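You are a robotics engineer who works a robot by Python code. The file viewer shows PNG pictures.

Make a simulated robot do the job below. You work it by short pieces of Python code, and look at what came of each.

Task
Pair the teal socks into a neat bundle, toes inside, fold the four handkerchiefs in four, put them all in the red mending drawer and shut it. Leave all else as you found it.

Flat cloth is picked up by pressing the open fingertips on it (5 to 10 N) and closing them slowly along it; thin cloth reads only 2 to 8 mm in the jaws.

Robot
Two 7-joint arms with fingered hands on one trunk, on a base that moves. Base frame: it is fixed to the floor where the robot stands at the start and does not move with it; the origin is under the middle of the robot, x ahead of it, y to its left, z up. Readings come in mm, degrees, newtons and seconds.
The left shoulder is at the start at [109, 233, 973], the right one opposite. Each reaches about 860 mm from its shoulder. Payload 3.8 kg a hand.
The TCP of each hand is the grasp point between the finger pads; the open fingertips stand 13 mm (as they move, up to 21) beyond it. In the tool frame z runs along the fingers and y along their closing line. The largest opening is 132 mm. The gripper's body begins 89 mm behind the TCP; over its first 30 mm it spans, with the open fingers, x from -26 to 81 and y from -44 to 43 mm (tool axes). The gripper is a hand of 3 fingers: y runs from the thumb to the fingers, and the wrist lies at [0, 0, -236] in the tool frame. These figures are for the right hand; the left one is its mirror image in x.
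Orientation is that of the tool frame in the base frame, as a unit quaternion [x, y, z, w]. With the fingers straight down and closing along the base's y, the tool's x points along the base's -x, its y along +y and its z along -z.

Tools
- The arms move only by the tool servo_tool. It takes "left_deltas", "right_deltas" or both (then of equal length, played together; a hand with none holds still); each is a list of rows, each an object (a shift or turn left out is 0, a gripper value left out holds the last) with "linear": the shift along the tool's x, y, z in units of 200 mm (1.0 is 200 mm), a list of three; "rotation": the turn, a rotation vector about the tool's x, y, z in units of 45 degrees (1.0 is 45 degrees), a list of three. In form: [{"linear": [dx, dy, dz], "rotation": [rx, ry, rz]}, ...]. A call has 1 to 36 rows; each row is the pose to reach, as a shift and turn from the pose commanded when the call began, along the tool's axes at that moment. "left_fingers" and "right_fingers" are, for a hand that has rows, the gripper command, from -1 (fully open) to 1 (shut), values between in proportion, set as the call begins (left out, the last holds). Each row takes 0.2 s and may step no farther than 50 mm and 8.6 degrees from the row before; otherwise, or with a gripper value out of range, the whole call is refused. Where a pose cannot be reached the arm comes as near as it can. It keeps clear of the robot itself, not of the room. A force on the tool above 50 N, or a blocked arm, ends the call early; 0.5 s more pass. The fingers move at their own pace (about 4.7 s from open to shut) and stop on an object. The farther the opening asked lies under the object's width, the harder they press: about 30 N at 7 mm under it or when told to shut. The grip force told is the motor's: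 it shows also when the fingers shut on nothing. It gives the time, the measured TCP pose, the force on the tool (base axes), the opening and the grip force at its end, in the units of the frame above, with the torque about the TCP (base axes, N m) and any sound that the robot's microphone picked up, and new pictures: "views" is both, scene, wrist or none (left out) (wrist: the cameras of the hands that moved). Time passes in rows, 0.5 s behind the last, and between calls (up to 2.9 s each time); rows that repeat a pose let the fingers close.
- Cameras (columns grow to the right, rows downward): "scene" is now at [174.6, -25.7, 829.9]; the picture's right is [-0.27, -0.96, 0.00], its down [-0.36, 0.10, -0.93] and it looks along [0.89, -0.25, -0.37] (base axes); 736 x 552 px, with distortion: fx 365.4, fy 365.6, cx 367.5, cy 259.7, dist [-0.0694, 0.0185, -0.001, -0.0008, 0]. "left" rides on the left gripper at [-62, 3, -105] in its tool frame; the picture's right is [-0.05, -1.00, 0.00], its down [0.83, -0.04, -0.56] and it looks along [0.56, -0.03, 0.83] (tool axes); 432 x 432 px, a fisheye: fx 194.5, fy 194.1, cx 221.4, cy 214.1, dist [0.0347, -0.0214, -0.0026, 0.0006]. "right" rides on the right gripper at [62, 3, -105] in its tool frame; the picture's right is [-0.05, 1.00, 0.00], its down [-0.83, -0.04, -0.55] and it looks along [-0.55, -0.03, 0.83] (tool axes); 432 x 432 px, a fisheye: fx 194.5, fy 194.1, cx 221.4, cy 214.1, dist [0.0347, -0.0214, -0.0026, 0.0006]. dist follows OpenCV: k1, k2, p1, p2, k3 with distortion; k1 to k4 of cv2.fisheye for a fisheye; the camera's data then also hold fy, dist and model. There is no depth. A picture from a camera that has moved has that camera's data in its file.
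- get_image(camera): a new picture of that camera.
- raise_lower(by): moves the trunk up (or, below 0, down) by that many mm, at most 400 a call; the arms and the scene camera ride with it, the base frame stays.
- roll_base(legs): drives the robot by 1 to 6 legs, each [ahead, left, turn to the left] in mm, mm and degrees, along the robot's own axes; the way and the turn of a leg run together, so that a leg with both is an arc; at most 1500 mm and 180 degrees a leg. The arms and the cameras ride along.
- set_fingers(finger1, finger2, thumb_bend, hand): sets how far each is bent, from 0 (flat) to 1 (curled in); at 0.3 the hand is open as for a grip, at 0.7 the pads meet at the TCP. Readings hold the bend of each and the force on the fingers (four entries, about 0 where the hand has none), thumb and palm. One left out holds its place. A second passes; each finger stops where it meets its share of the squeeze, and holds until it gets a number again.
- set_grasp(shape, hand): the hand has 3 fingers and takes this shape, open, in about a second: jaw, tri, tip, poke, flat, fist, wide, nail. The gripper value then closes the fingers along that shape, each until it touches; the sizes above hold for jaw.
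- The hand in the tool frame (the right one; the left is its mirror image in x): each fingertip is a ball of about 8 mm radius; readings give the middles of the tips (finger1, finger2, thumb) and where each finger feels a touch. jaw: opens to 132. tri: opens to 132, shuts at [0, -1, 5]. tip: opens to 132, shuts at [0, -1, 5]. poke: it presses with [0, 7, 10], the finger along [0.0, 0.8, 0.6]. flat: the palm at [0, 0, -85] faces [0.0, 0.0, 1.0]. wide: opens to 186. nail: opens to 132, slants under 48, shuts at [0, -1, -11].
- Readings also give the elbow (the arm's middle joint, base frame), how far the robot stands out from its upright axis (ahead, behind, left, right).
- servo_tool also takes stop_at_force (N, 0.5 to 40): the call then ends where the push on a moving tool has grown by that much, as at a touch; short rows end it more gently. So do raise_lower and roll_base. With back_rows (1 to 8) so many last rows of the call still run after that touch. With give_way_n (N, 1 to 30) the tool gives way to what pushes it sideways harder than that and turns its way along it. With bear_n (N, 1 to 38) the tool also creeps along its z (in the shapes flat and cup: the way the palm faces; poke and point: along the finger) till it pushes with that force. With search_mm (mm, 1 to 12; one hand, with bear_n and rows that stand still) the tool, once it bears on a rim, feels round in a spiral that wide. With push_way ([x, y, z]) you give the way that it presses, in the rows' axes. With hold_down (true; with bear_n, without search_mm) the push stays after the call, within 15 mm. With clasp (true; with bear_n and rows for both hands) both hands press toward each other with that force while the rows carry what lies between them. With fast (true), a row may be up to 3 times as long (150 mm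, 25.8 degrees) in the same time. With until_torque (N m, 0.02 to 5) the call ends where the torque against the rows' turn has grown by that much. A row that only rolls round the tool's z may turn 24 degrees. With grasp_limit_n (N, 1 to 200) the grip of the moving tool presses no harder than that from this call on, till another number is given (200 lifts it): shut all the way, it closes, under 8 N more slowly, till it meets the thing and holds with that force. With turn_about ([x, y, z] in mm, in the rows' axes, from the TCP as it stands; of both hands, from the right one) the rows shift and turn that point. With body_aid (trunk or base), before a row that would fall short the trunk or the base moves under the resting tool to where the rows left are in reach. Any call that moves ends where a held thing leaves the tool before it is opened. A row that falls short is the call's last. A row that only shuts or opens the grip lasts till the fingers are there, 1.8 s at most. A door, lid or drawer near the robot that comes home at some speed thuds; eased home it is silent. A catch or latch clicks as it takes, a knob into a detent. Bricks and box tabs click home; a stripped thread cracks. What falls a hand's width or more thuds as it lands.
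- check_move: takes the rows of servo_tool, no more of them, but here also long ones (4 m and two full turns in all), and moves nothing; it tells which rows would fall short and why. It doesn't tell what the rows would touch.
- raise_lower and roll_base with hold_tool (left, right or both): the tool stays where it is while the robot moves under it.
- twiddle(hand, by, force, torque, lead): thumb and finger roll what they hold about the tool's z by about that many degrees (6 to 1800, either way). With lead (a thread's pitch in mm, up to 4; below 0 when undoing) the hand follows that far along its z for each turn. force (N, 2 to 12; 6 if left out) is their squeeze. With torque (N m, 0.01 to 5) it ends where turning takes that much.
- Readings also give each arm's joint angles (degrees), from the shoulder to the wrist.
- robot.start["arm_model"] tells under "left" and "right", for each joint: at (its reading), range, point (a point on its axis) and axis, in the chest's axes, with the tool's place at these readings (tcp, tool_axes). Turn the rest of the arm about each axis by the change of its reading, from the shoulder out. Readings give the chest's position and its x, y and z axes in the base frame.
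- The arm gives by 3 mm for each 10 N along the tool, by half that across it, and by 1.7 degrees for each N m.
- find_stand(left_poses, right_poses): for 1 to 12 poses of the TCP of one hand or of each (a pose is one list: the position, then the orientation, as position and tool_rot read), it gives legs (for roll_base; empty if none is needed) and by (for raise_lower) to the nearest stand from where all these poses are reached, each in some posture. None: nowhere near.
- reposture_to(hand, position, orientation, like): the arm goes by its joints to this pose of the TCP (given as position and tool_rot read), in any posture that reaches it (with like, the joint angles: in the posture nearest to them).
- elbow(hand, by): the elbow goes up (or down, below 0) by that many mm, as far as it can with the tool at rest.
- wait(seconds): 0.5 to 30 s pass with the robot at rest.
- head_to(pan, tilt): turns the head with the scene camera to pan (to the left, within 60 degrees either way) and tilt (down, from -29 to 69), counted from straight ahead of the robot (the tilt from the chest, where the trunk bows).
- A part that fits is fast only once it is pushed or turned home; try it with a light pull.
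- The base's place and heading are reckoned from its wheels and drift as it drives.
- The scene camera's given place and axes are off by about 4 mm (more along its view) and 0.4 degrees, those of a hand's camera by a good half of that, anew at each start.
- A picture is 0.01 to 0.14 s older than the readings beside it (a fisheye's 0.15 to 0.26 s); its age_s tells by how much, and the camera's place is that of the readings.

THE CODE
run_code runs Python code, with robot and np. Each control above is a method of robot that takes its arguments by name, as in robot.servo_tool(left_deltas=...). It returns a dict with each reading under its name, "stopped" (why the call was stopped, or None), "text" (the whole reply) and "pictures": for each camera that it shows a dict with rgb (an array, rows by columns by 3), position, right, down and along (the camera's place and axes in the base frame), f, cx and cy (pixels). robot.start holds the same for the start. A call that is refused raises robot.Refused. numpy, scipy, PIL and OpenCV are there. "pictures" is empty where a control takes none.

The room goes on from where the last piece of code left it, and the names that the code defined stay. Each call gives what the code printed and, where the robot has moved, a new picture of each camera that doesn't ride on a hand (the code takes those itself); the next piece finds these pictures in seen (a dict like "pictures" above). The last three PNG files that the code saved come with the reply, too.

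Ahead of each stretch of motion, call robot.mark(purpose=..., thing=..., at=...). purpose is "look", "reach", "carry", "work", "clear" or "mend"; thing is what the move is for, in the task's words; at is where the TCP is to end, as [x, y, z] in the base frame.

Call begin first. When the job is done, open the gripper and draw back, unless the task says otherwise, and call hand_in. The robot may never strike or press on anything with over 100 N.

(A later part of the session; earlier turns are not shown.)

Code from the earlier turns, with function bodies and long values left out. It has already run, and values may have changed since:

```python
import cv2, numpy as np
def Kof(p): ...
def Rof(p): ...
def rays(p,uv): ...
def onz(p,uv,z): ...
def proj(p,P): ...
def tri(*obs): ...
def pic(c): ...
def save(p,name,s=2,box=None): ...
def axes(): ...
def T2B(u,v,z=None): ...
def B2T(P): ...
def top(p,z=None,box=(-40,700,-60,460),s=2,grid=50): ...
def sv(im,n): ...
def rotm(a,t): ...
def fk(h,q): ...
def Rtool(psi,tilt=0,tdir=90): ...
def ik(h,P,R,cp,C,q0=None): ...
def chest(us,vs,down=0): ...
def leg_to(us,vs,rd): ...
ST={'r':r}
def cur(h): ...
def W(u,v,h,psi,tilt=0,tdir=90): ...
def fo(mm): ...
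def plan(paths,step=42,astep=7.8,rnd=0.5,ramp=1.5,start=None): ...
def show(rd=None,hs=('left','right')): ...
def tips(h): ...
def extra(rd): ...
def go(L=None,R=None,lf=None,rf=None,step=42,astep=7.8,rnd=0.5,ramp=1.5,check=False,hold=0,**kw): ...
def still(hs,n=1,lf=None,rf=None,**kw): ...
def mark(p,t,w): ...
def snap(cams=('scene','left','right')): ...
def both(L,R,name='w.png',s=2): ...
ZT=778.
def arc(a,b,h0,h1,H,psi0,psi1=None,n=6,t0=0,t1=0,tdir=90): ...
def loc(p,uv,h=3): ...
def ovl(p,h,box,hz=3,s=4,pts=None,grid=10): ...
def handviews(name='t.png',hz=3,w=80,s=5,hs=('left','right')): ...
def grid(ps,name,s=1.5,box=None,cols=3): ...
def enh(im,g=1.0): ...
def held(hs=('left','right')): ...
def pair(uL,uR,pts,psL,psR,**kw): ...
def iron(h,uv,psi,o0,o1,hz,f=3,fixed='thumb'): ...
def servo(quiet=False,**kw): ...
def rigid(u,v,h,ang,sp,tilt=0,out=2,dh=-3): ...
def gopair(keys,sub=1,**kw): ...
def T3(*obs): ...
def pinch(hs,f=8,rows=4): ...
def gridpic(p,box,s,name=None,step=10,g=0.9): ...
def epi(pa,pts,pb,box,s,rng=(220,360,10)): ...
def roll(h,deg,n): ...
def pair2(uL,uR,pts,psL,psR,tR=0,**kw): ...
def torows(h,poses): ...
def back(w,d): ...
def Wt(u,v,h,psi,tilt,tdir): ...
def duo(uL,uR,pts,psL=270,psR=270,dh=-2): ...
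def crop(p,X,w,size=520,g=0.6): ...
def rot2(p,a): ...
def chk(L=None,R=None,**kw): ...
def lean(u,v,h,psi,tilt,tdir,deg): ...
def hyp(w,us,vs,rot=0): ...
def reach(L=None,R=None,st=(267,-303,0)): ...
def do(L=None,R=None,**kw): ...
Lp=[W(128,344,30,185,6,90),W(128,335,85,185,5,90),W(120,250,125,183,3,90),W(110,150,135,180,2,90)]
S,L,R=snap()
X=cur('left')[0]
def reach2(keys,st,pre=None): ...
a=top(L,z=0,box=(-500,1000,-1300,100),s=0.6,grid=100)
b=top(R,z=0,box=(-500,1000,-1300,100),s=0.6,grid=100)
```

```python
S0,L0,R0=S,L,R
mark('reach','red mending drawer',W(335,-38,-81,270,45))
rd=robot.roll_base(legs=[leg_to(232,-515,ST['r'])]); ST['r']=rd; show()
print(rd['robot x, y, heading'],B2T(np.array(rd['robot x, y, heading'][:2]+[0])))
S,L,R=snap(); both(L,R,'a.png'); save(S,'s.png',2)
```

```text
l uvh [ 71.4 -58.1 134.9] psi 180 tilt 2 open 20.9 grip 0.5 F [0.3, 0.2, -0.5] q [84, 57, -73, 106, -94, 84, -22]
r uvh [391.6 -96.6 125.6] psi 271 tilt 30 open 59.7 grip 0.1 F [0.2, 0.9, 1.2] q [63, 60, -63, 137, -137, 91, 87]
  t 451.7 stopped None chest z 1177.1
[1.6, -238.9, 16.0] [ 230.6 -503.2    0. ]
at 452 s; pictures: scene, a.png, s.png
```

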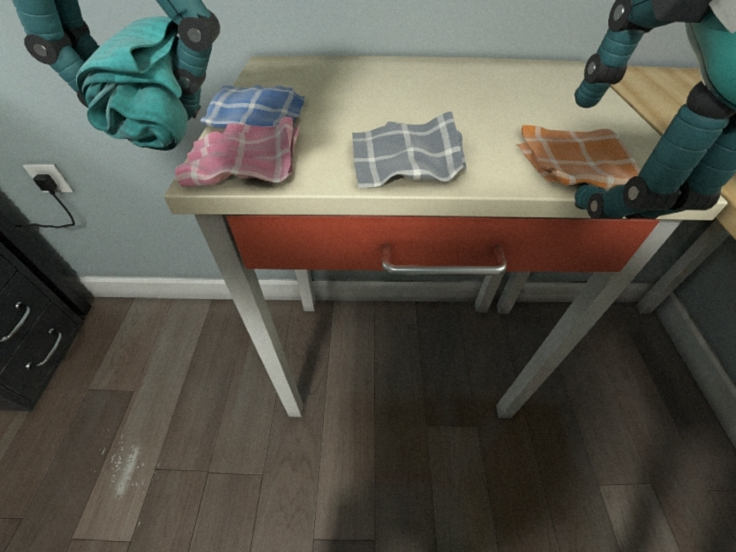

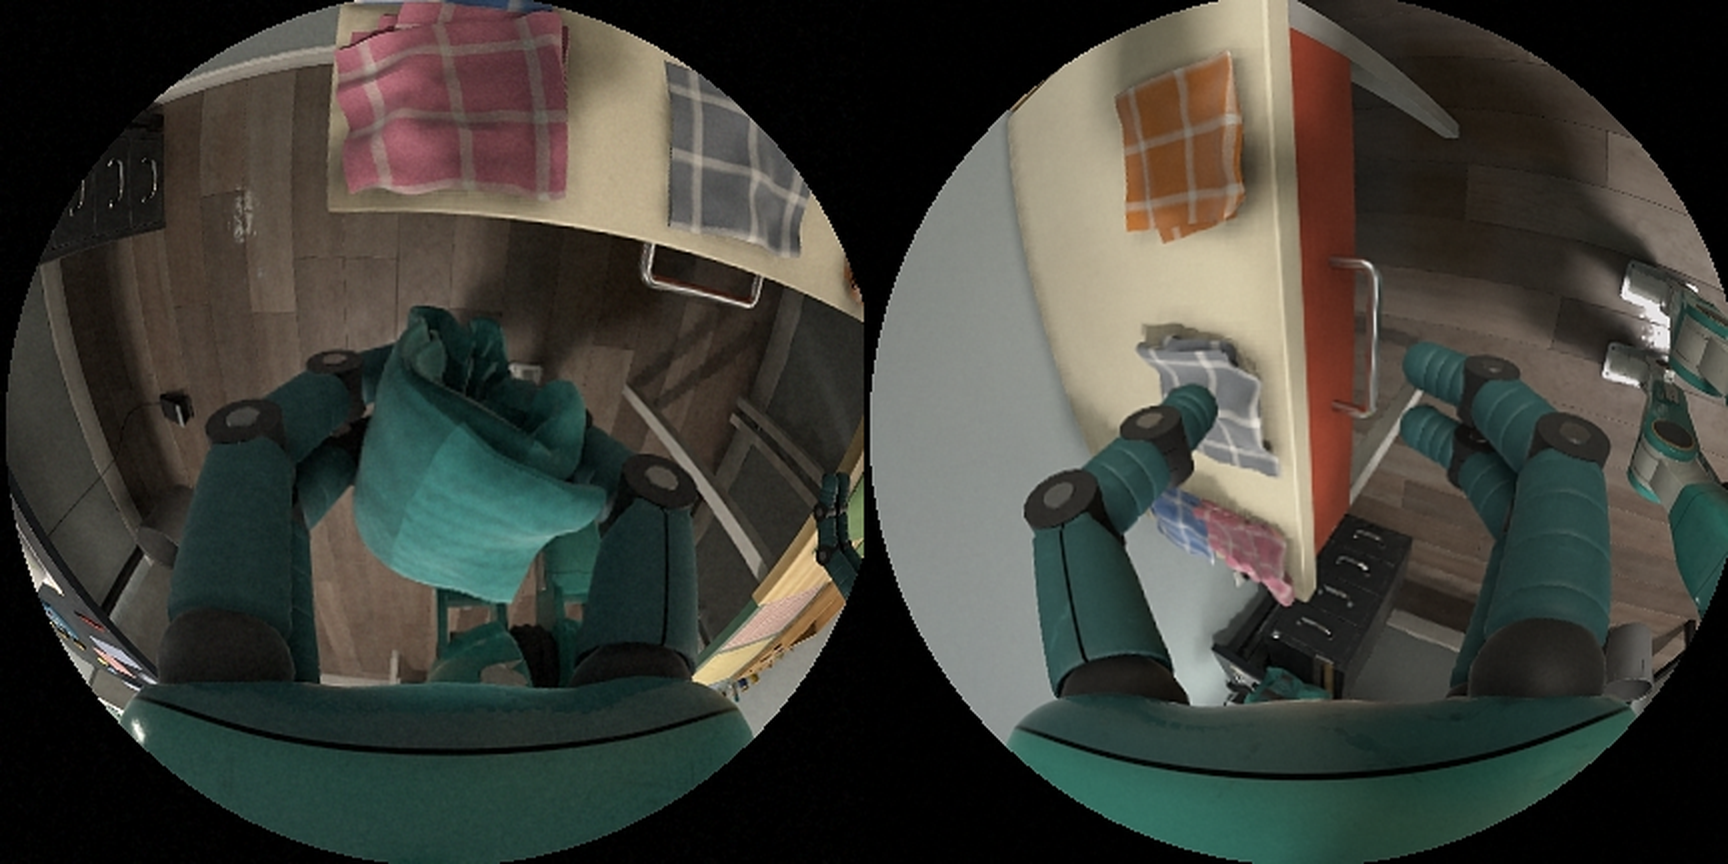

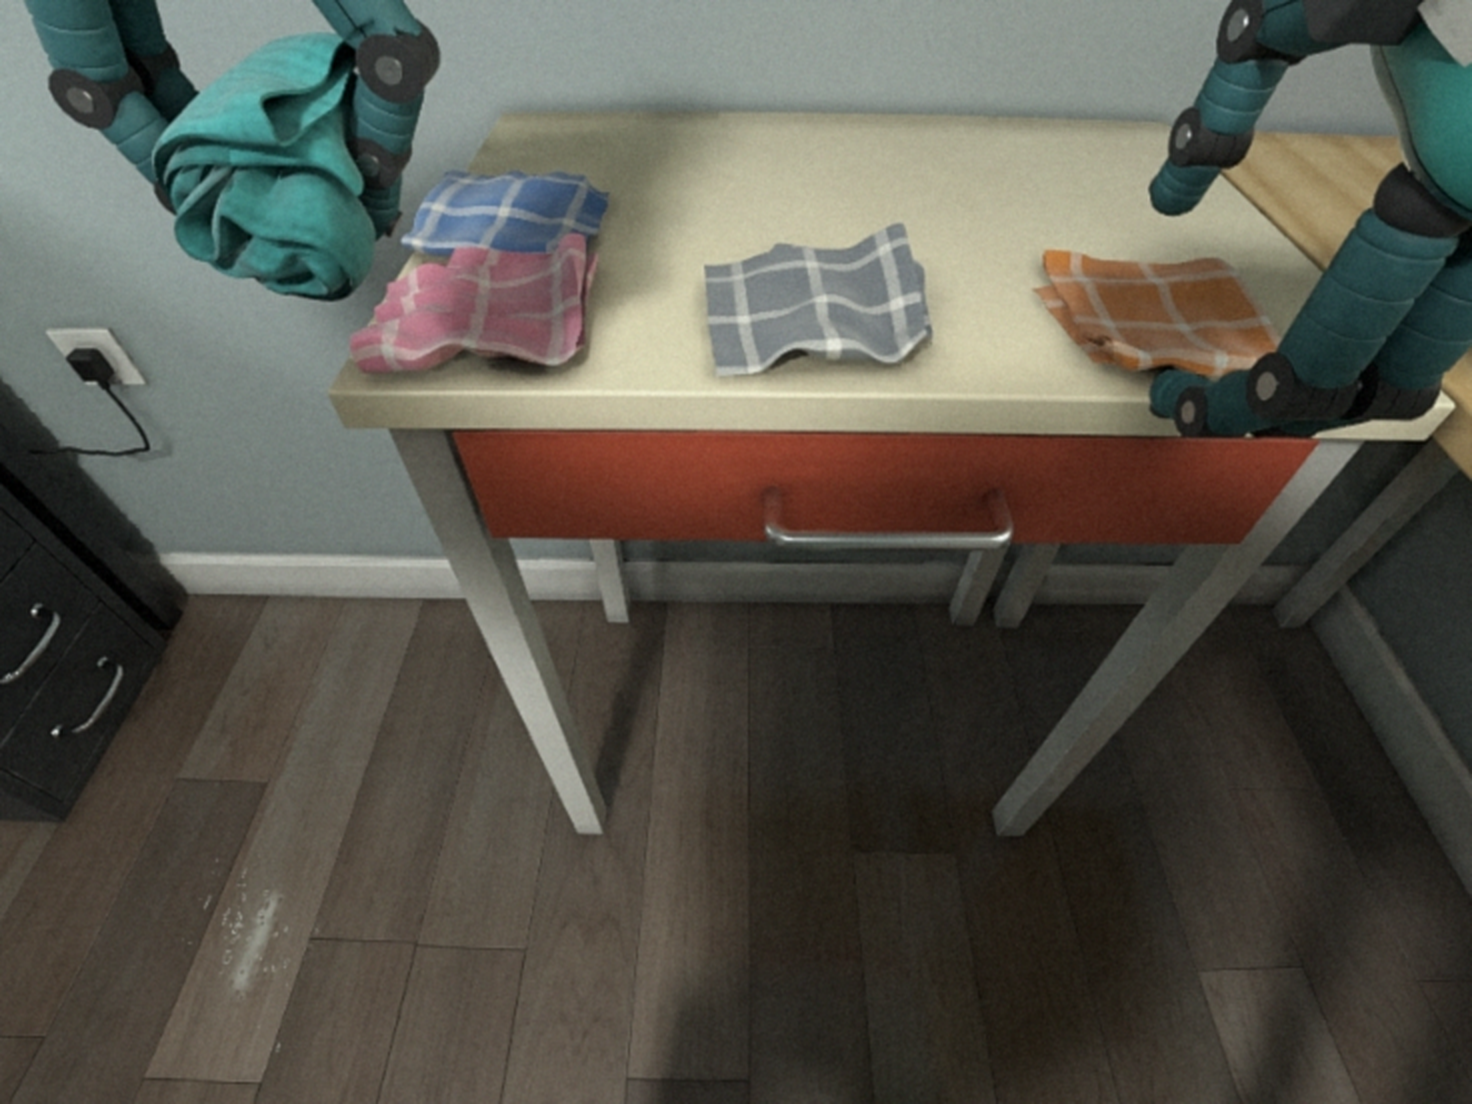

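```python
for nm,p,uvs in (('S0',S0,[(13.5,374.5),(368,382),(735,380)]),('S',S,[(165,197),(450,198.5),(727,203.5)]),('L',L,[(164.5,104),(318,120),(430,160)])):
    print(nm,[np.round(loc(p,uv,0),1) for uv in uvs])
X=T2B(320,-38,ZT-81)
sv(np.concatenate([crop(S,X,110,640),crop(L,X,110,640),crop(R,X,110,640)],1),'t.png')
a=ovl(S,None,(-30,330,-40,60),0,4); b=ovl(L,None,(-30,330,-40,60),0,4); c=ovl(R,None,(310,670,-40,60),0,4)
sv(np.concatenate([a,b,c],0),'a.png')
```

```text
S0 [array([[ 1. , -2.7]]), array([[267.4,  -4.4]]), array([[542.1,  -8.8]])]
S [array([[ 1.7, -0.8]]), array([[319.2,  -3.4]]), array([[641.6,  -6. ]])]
L [array([[-0.2,  2.1]]), array([[191.5,  -0.5]]), array([[483.1,   1.7]])]
at 452 s; pictures: t.png, a.png
```

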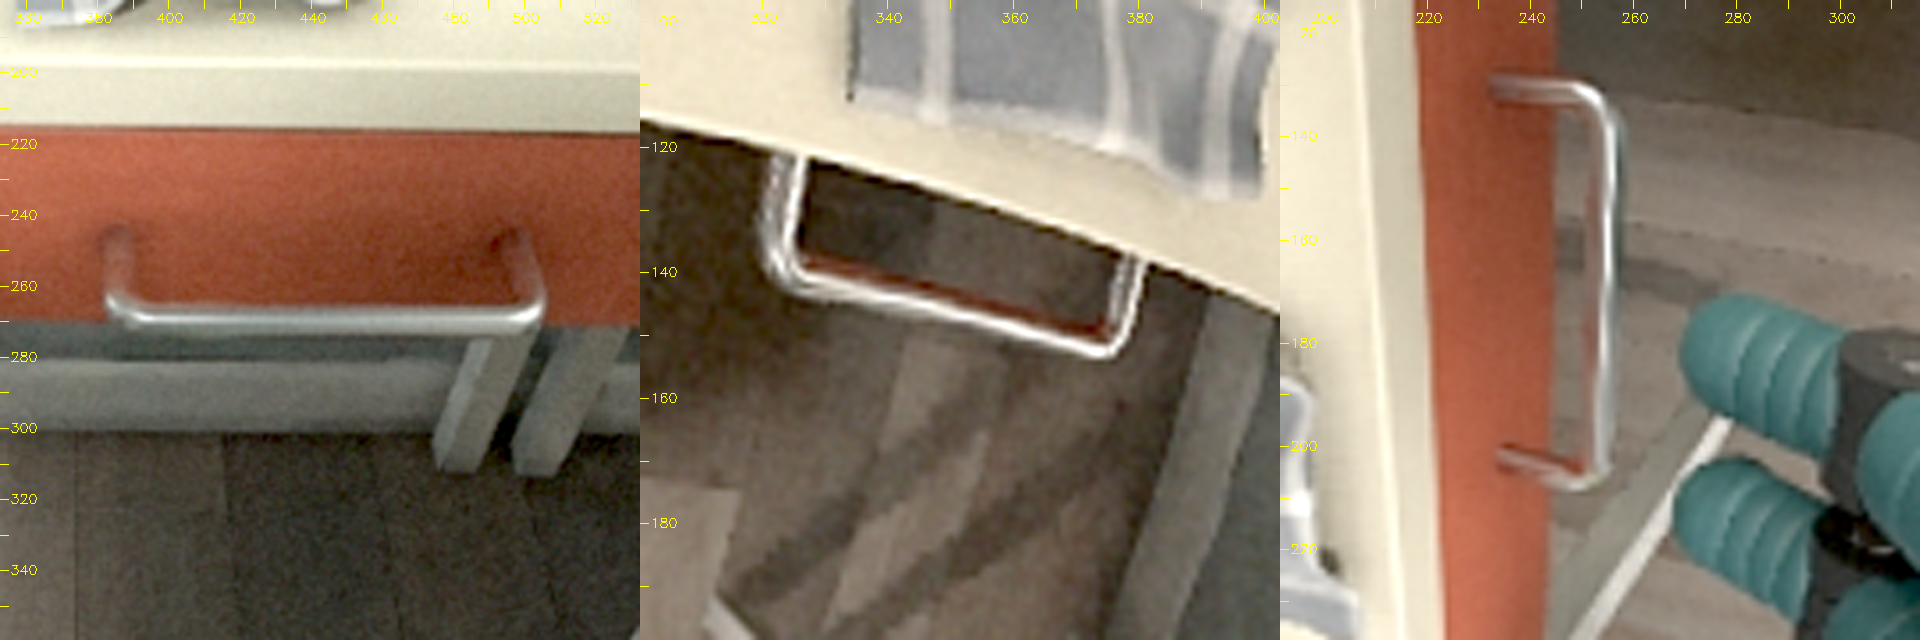

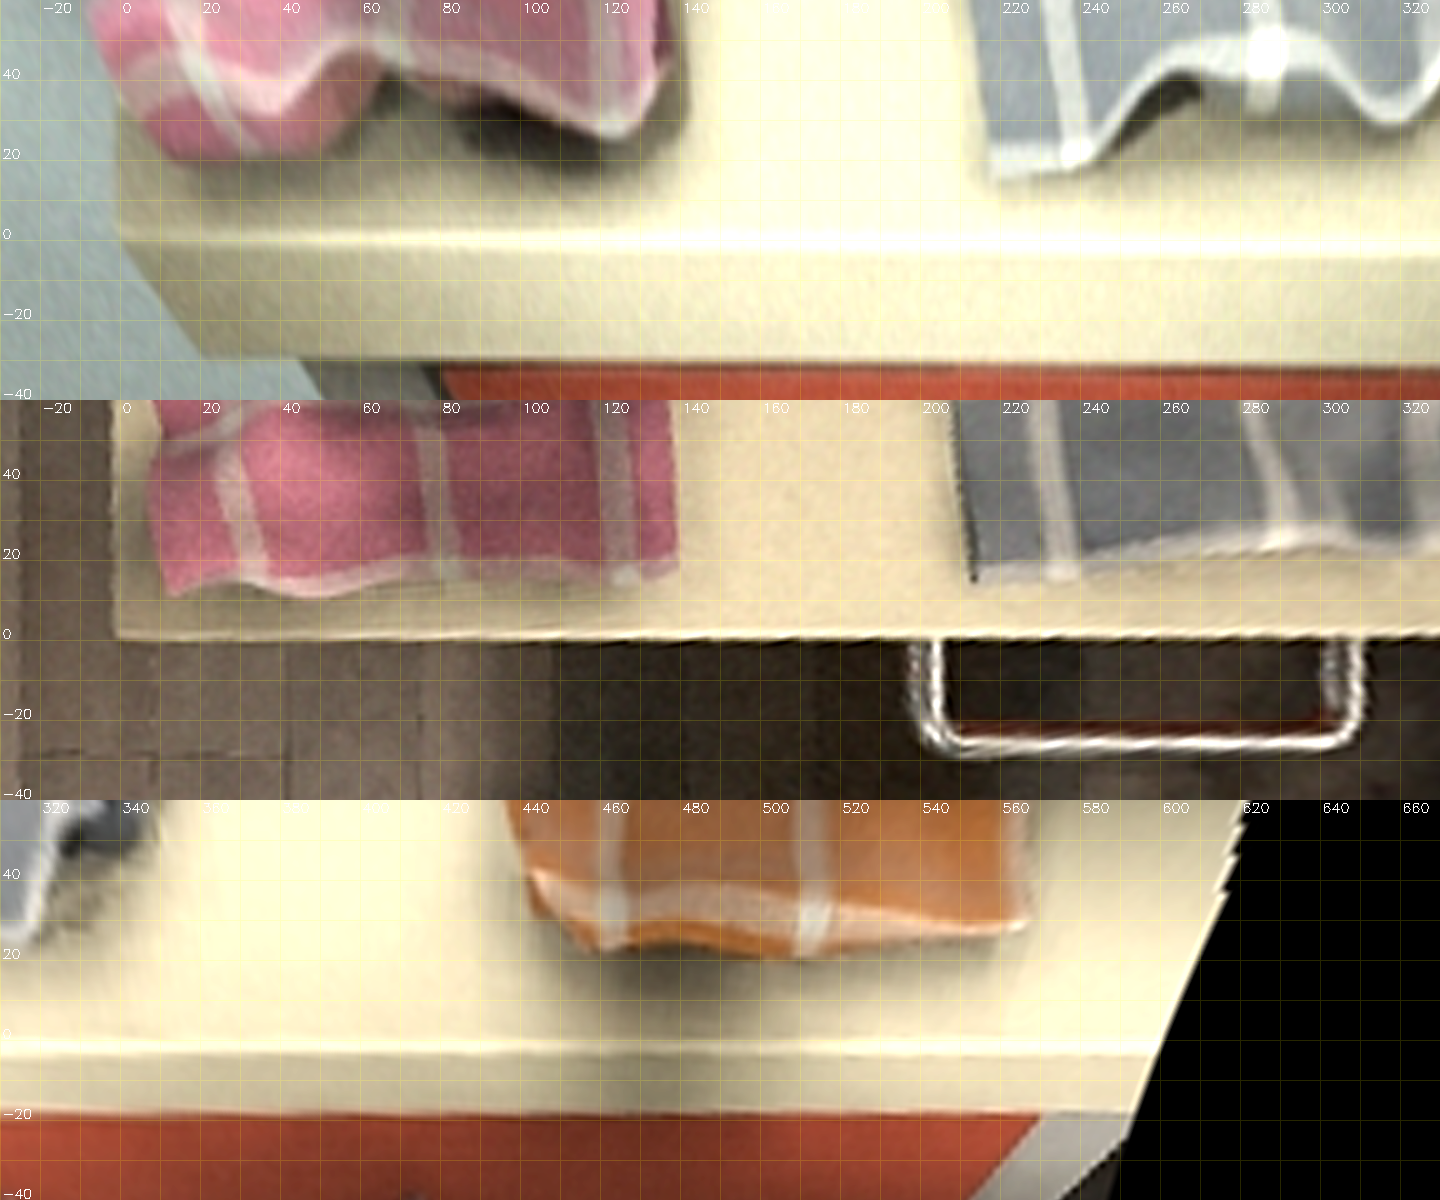

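```python
for nm,s_,l_,r_ in (('left',(386.5,269),(322,140.5),(253,208)),('right',(503.5,270),(377,153),(255.5,131))):
    print(nm,T3((S,s_),(L,l_),(R,r_)),T3((L,l_),(R,r_)),T3((S,s_),(L,l_)))
print('roots',T3((S,(385.5,246)),(R,(235,202))),T3((S,(496,247)),(R,(233.5,130.5))))
def onv(p,uv,v):
    d=rays(p,np.array([uv],float))[0]; c=np.array(p['position'],float)
    a=B2T(c); b=B2T(c+d*100); t=(v-a[1])/(b[1]-a[1]); X=a+(b-a)*t; X[2]-=ZT; return X
for uv in [(227,216),(246,268.5),(657,220),(620.5,272),(173,213)]: print(uv,onv(S,uv,3),onv(S,uv,10))
```

```text
left (array([251.5, -35.7, -84.7]), [2.2, 1.2, 1.6]) (array([251.5, -36.4, -86.9]), [0.1, 0.1]) (array([250.7, -35.4, -83. ]), [1.3, 1.3])
right (array([397.4, -33.4, -88.5]), [2.5, 0.4, 2.2]) (array([398.7, -34.3, -90.3]), [0.4, 0.4]) (array([395. , -33.3, -86. ]), [0.4, 0.4])
roots (array([252.8,   5.1, -86.7]), [2.2, 2.2]) (array([396.1,   5.6, -87.1]), [1.4, 1.4])
(227, 216) [ 62.8   3.  -31.7] [ 59.2  10.  -37.9]
(246, 268.5) [  62.     3.  -126.8] [  58.4   10.  -135. ]
(657, 220) [581.8   3.  -34.1] [589.4  10.  -40.3]
(620.5, 272) [ 586.8    3.  -132.2] [ 594.5   10.  -140.5]
(173, 213) [ -1.1   3.  -26.8] [ -6.1  10.  -32.9]
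at 452 s; pictures: none, as the robot has not moved
```

```python
def hw(v,tilt,u=345,deep=4,h=-88): return back(W(u,v,h,270,tilt),-deep)
for tilt in (45,50,55):
  for u in (325,345,360):
    Rp=[W(375,-105,30,270,38),back(hw(-34.5,tilt,u),55),hw(-34.5,tilt,u)]
    t1=chk(R=Rp,step=[40,30,14])
    t2=robot.check_move(right_deltas=torows('right',Rp+[hw(v,tilt,u) for v in (-100,-160,-220,-250,-270,-290,-310,-330)]))['text'].split('\n')[0][:150]
    print(tilt,u,t1[:60],'|',t2)
```

```text
45 325 every row is in reach | right hand would fall short: row 10, 11 (row 10: the arm would meet the robot's body; short by 10.0 mm and 0.0 degrees; no clear posture reaches the l
45 345 every row is in reach | right hand would fall short: row 11 (row 11: the arm would meet the robot's body; short by 4.0 mm and 0.0 degrees; no clear posture reaches the last p
45 360 every row is in reach | right hand would fall short: row 4, 5, 6, 7, 8, 9, 10, 11 (row 4: joint 3, 5 at its end (1 is at the shoulder); short by 33.0 mm and 1.0 degrees; anot
50 325 every row is in reach | right hand would fall short: row 10, 11 (row 10: the arm would meet the robot's body; short by 18.0 mm and 0.0 degrees; no clear posture reaches the l
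50 345 every row is in reach | right hand would fall short: row 10, 11 (row 10: joint 3, 5, 6, 7 at its end (1 is at the shoulder); short by 10.0 mm and 1.0 degrees; no clear postur
50 360 right hand would fall short: row 6, 7, 8, 9, 10, 11 (row 6:  | right hand would fall short: row 2, 3, 4, 5, 6, 7, 8, 9, 10, 11 (row 2: joint 3, 5 at its end (1 is at the shoulder); short by 12.0 mm and 2.0 degrees
55 325 every row is in reach | right hand would fall short: row 9, 10, 11 (row 9: the arm would meet the robot's body; short by 17.0 mm and 0.0 degrees; no clear posture reaches the
55 345 right hand would fall short: row 7, 8, 9, 10, 11, 12 (row 7: | right hand would fall short: row 3, 4, 5, 6, 7, 8, 9, 10, 11 (row 3: joint 3, 5 at its end (1 is at the shoulder); short by 56.0 mm and 1.0 degrees; n
55 360 right hand would fall short: row 6, 7, 8, 9, 10, 11, 12 (row | right hand would fall short: row 2, 3, 4, 5, 6, 7, 8, 9, 10, 11 (row 2: joint 3, 5 at its end (1 is at the shoulder); short by 36.0 mm and 7.0 degrees
at 452 s; pictures: scene
```

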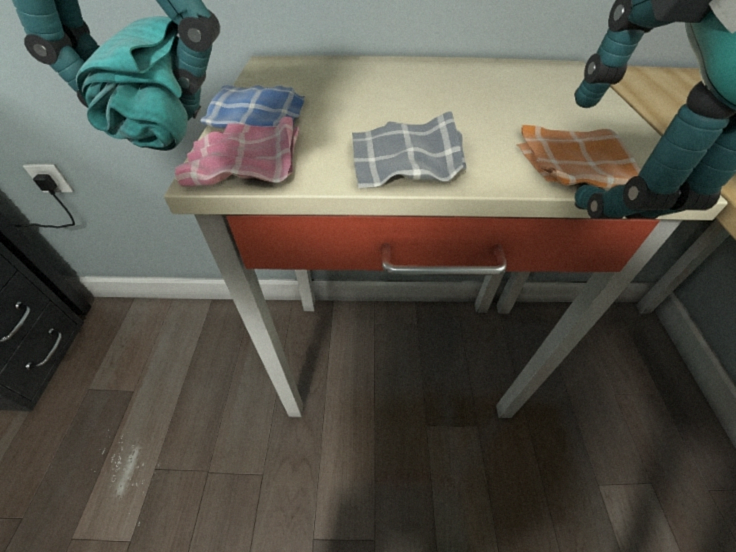

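```python
wg=hw(-34.5,45,330)
mark('reach','red mending drawer',wg)
do(R=[W(365,-100,30,270,38),back(wg,38)],rf=32,step=[40,28])
S,L,R=snap(); both(L,R,'a.png')
X=T2B(330,-35,ZT-88)
sv(np.concatenate([crop(S,X,110,640),crop(L,X,110,640),crop(R,X,110,640)],1),'t.png')
print(proj(R,T2B(330,-34.5,ZT-88)),proj(R,T2B(397,-34.5,ZT-88)),proj(R,T2B(252,-34.5,ZT-88)))
```

```text
r uvh [330.  -58.4 -64.3] psi 270 tilt 45 open 32.2 grip 0.1 F [0.5, 1.1, 1.2] q [93, 22, -134, 106, -164, 70, 150]
  t 454.0 stopped None chest z 1177.3
[[222.4 181.2]] [[217.5  91. ]] [[226.1 253.1]]
at 454 s; pictures: scene, a.png, t.png
```

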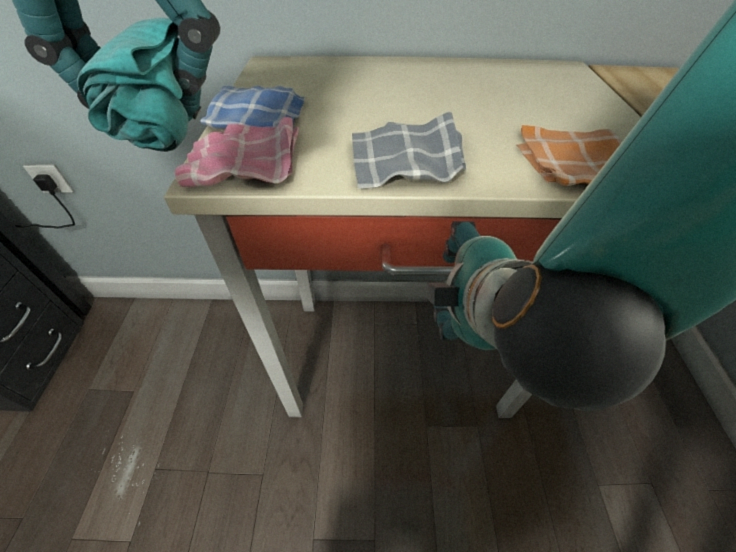

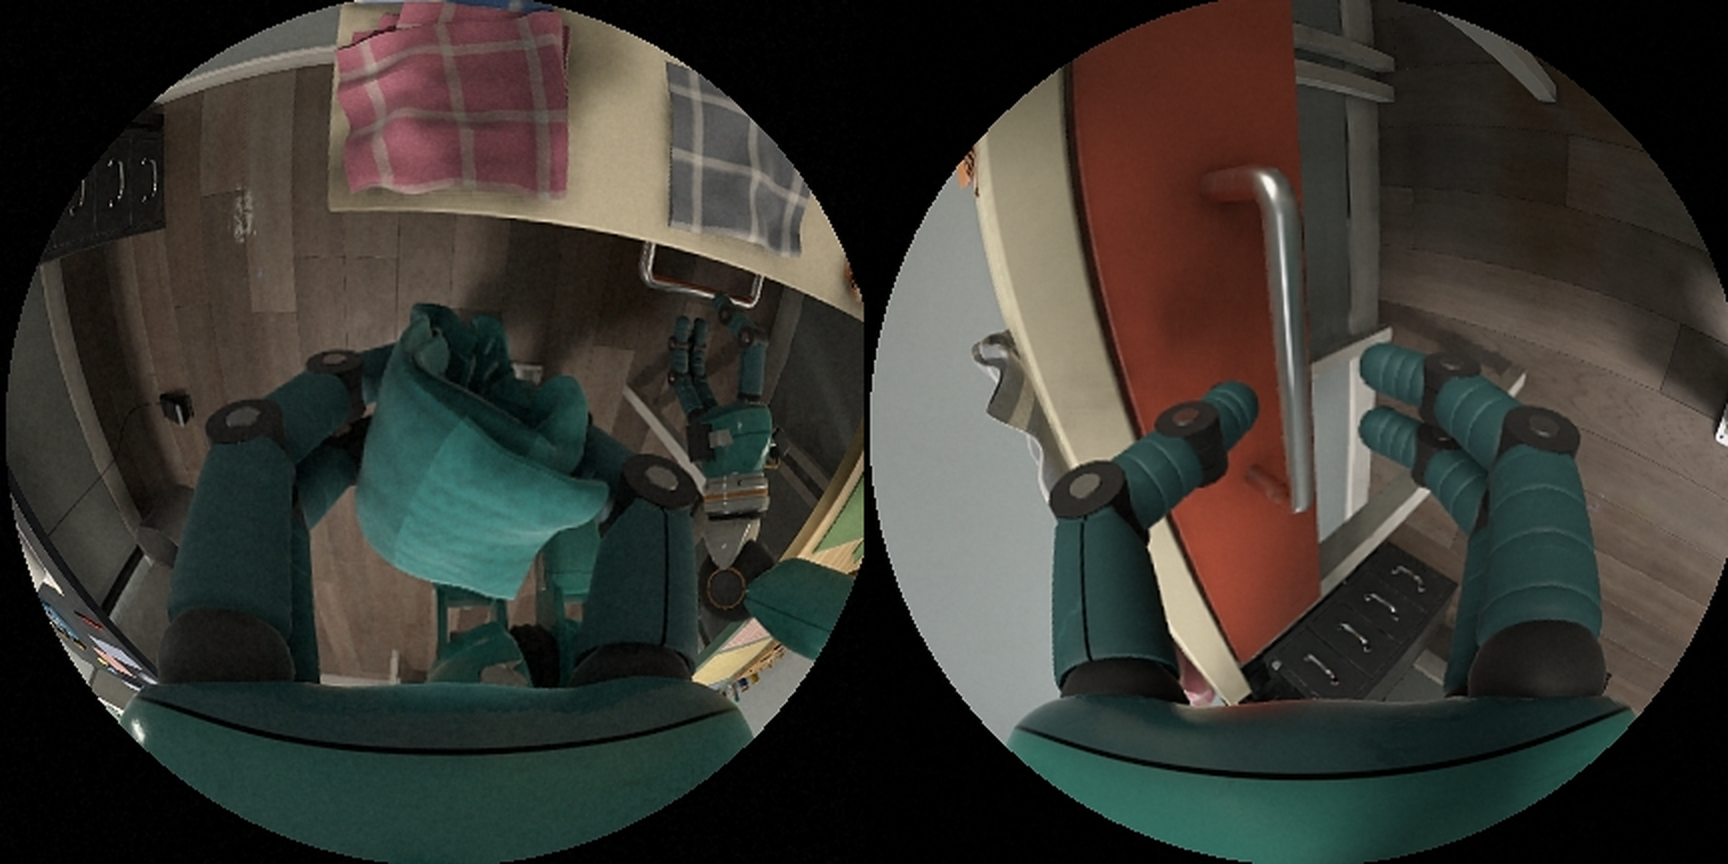

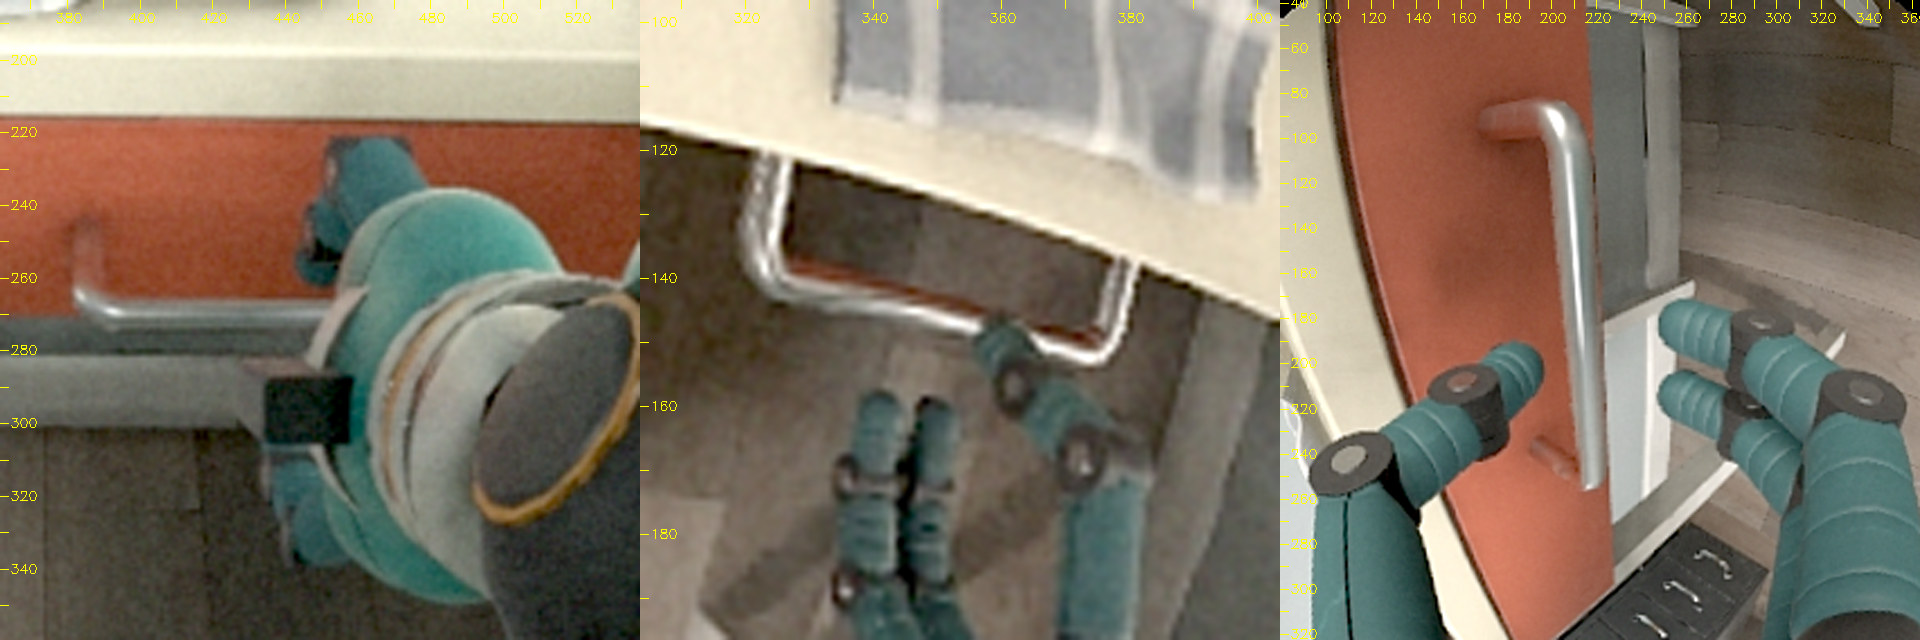

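```python
P,Rm=cur('right')
for t in ST['r']['right_fingertips']: print(proj(R,P+Rm@np.array(t)))
for uv in [(205,89),(214,181),(217.5,252)]:
    d=rays(R,np.array([uv],float))[0]; c=np.array(R['position']); 
    for dist in (34,): 
        t=(dist-(c-P)@Rm[:,2])/(d@Rm[:,2]); X=c+d*t; print(uv,Rm.T@(X-P),B2T(X)-[0,0,ZT])
```

```text
[[260.4 181.5]]
[[259.3 214.3]]
[[184.3 202.6]]
(205, 89) [69.2 -8.4 34. ] [399.  -28.2 -82.8]
(214, 181) [ 0.6 -6.7 34. ] [330.4 -29.6 -83.7]
(217.5, 252) [-75.8  -8.6  34. ] [254.  -28.5 -82. ]
at 454 s; pictures: none, as the robot has not moved
```

```python
wg=hw(-29,45,330,4,-83)
mark('reach','red mending drawer',wg)
do(R=[wg],step=14)
R1=pic('right')
still(['right'],2,rf=0)
S,L,R=snap(); both(R1,R,'a.png')
print(ST['r']['right_finger forces'],ST['r']['right_fingertips'])
```

```text
r uvh [329.8 -27.  -85.1] psi 270 tilt 45 open 32.2 grip 0.0 F [-0.5, 0.3, 1.5] q [90, 21, -134, 97, -163, 64, 147]
  t 455.2 stopped None chest z 1177.3
r uvh [330.3 -23.3 -84.6] psi 270 tilt 45 open 0.0 grip 29.9 F [6.1, 2.7, 1.3] q [90, 21, -134, 97, -163, 63, 147]
  t 457.3 stopped None chest z 1177.2
[0.1, 0.0, 0.1, 0.0, 17.0, 0.1] [[11.7, 2.7, 2.9], [-11.7, 3.2, 2.3], [-0.3, -1.7, 3.0]]
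at 458 s; pictures: scene, a.png
```

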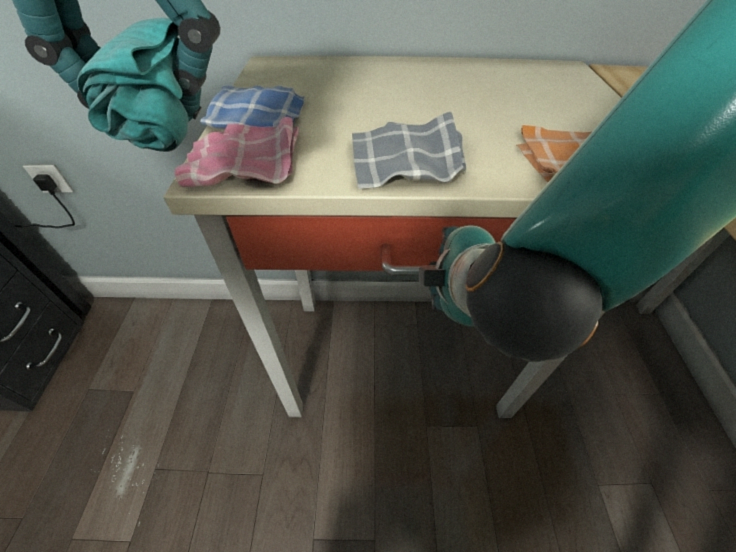

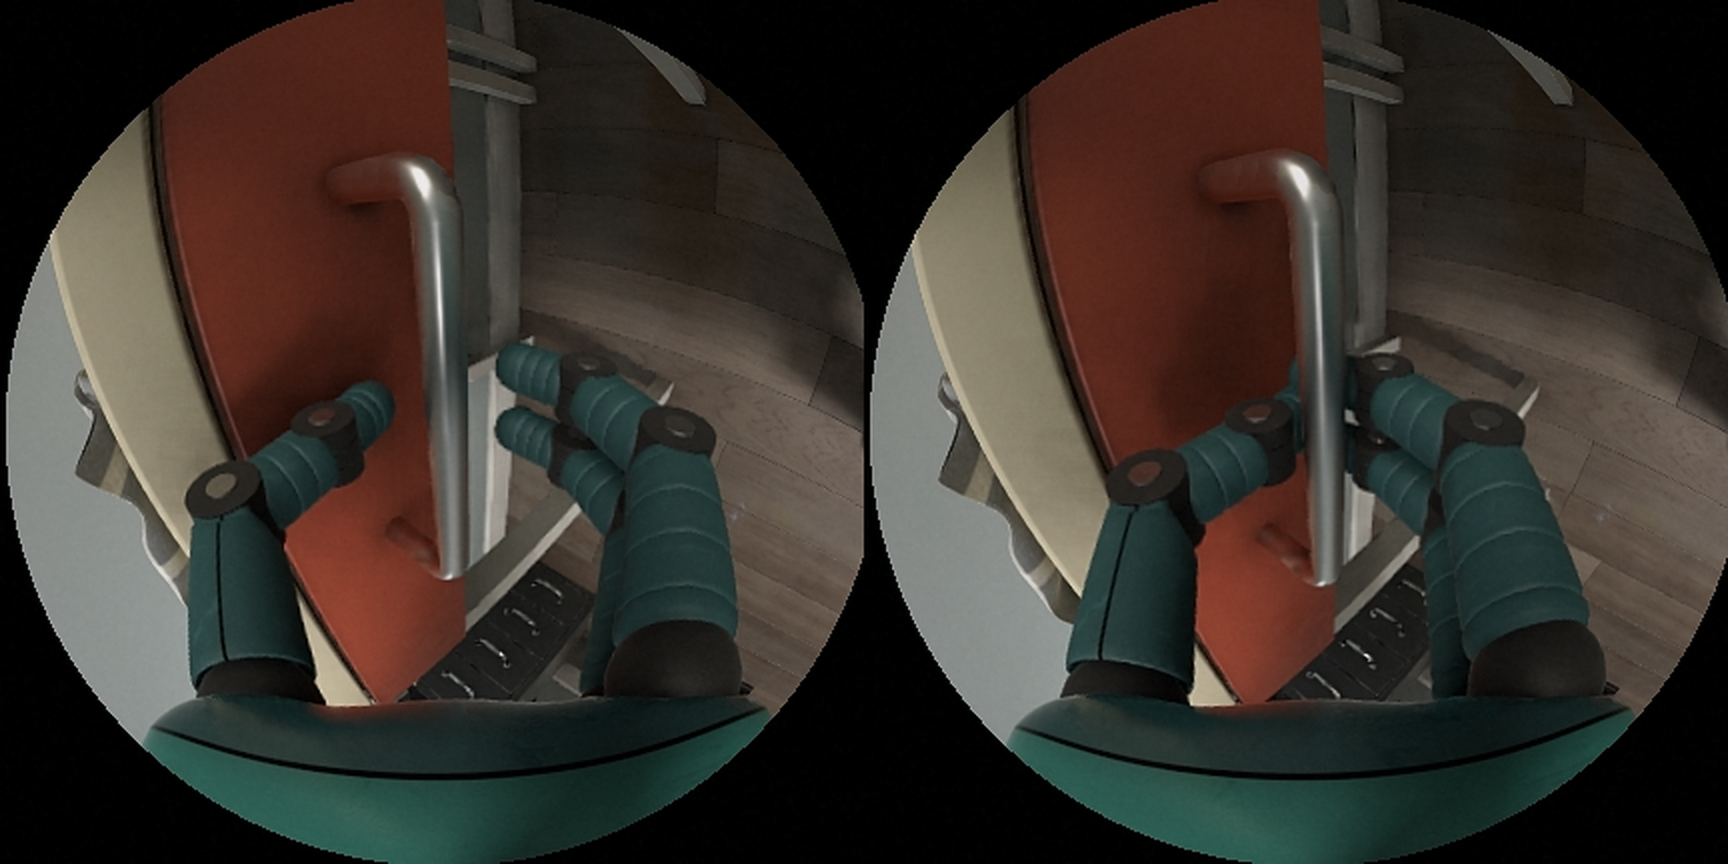

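```python
P,Rm=cur('right'); dv=T2B(0,1,0)-T2B(0,0,0)
w1=(P-dv*20,Rm); w2=(P-dv*165,Rm)
mark('work','red mending drawer',w2)
rd=do(R=[w1,w2],step=[6,15],give_way_n=10)
print(rd['text'][:300] if rd['stopped'] else '', [k for k in rd if 'sound' in k or 'heard' in k])
S,L,R=snap(); both(L,R,'a.png')
```

```text
r uvh [ 328.9 -184.9  -84.7] psi 270 tilt 45 open 0.0 grip 29.6 F [9.2, 7.1, 1.1] q [85, 11, -139, 116, -165, 91, 161]
  t 461.0 stopped None chest z 1177.1
 []
at 461 s; pictures: scene, a.png
```

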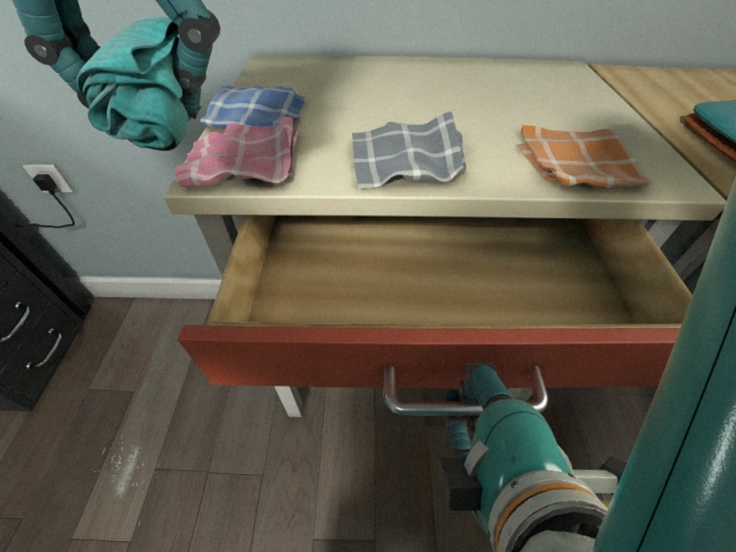

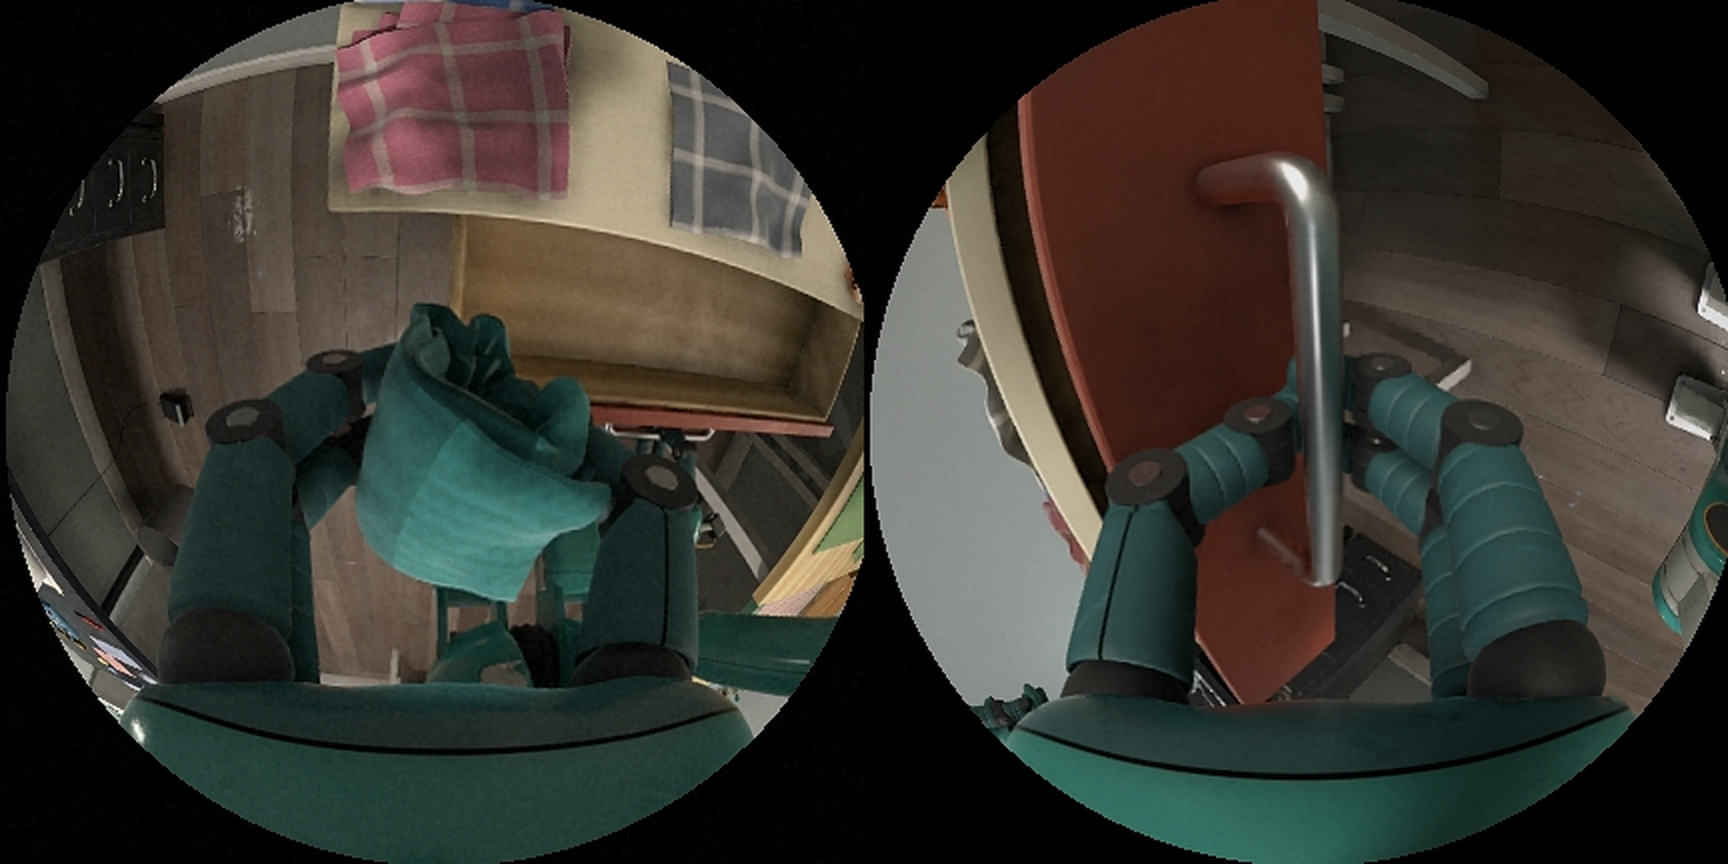

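```python
P,Rm=cur('right')
for d in (130,120,110,100,90):
    t=chk(R=[(P-dv*d,Rm)],step=10,ramp=1); print(d,t)
    if t.startswith('every'): break
w2=(P-dv*d,Rm)
mark('work','red mending drawer',w2)
rd=do(R=[w2],step=10,ramp=1,give_way_n=10,stop_at_force=12)
print(rd['text'][:200])
S,L,R=snap(); both(L,R,'a.png')
```

```text
130 right hand would fall short: row 12, 13, 14, 15 (row 12: the arm would meet the robot's body; short by 7.0 mm and 0.0 degrees; no clear posture reaches the last pose from
120 right hand would fall short: row 12, 13, 14 (row 12: the arm would meet the robot's body; short by 6.0 mm and 0.0 degrees; no clear posture reaches the last pose from her
110 right hand would fall short: row 12, 13 (row 12: the arm would meet the robot's body; short by 5.0 mm and 0.0 degrees; no clear posture reaches the last pose from here; i
100 every row is in reach
r uvh [ 329.3 -286.   -85.3] psi 270 tilt 45 open 0.0 grip 30.2 F [9.0, 8.4, 1.0] q [75, 3, -141, 122, -165, 108, 166]
  t 465.4 stopped None chest z 1177.2
clock: 465.4
left_position: [387.5, 35.7, 912.3]
left_tool_rot: [-0.14, 0.99, 0.003, 0.015]
left_force: [-0.4, -0.2, -0.3]
left_torque: [0.02, -0.07, 0.0]
left_opening: 20.9
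left_finger_force: 0.0
lef
at 466 s; pictures: scene, a.png
```

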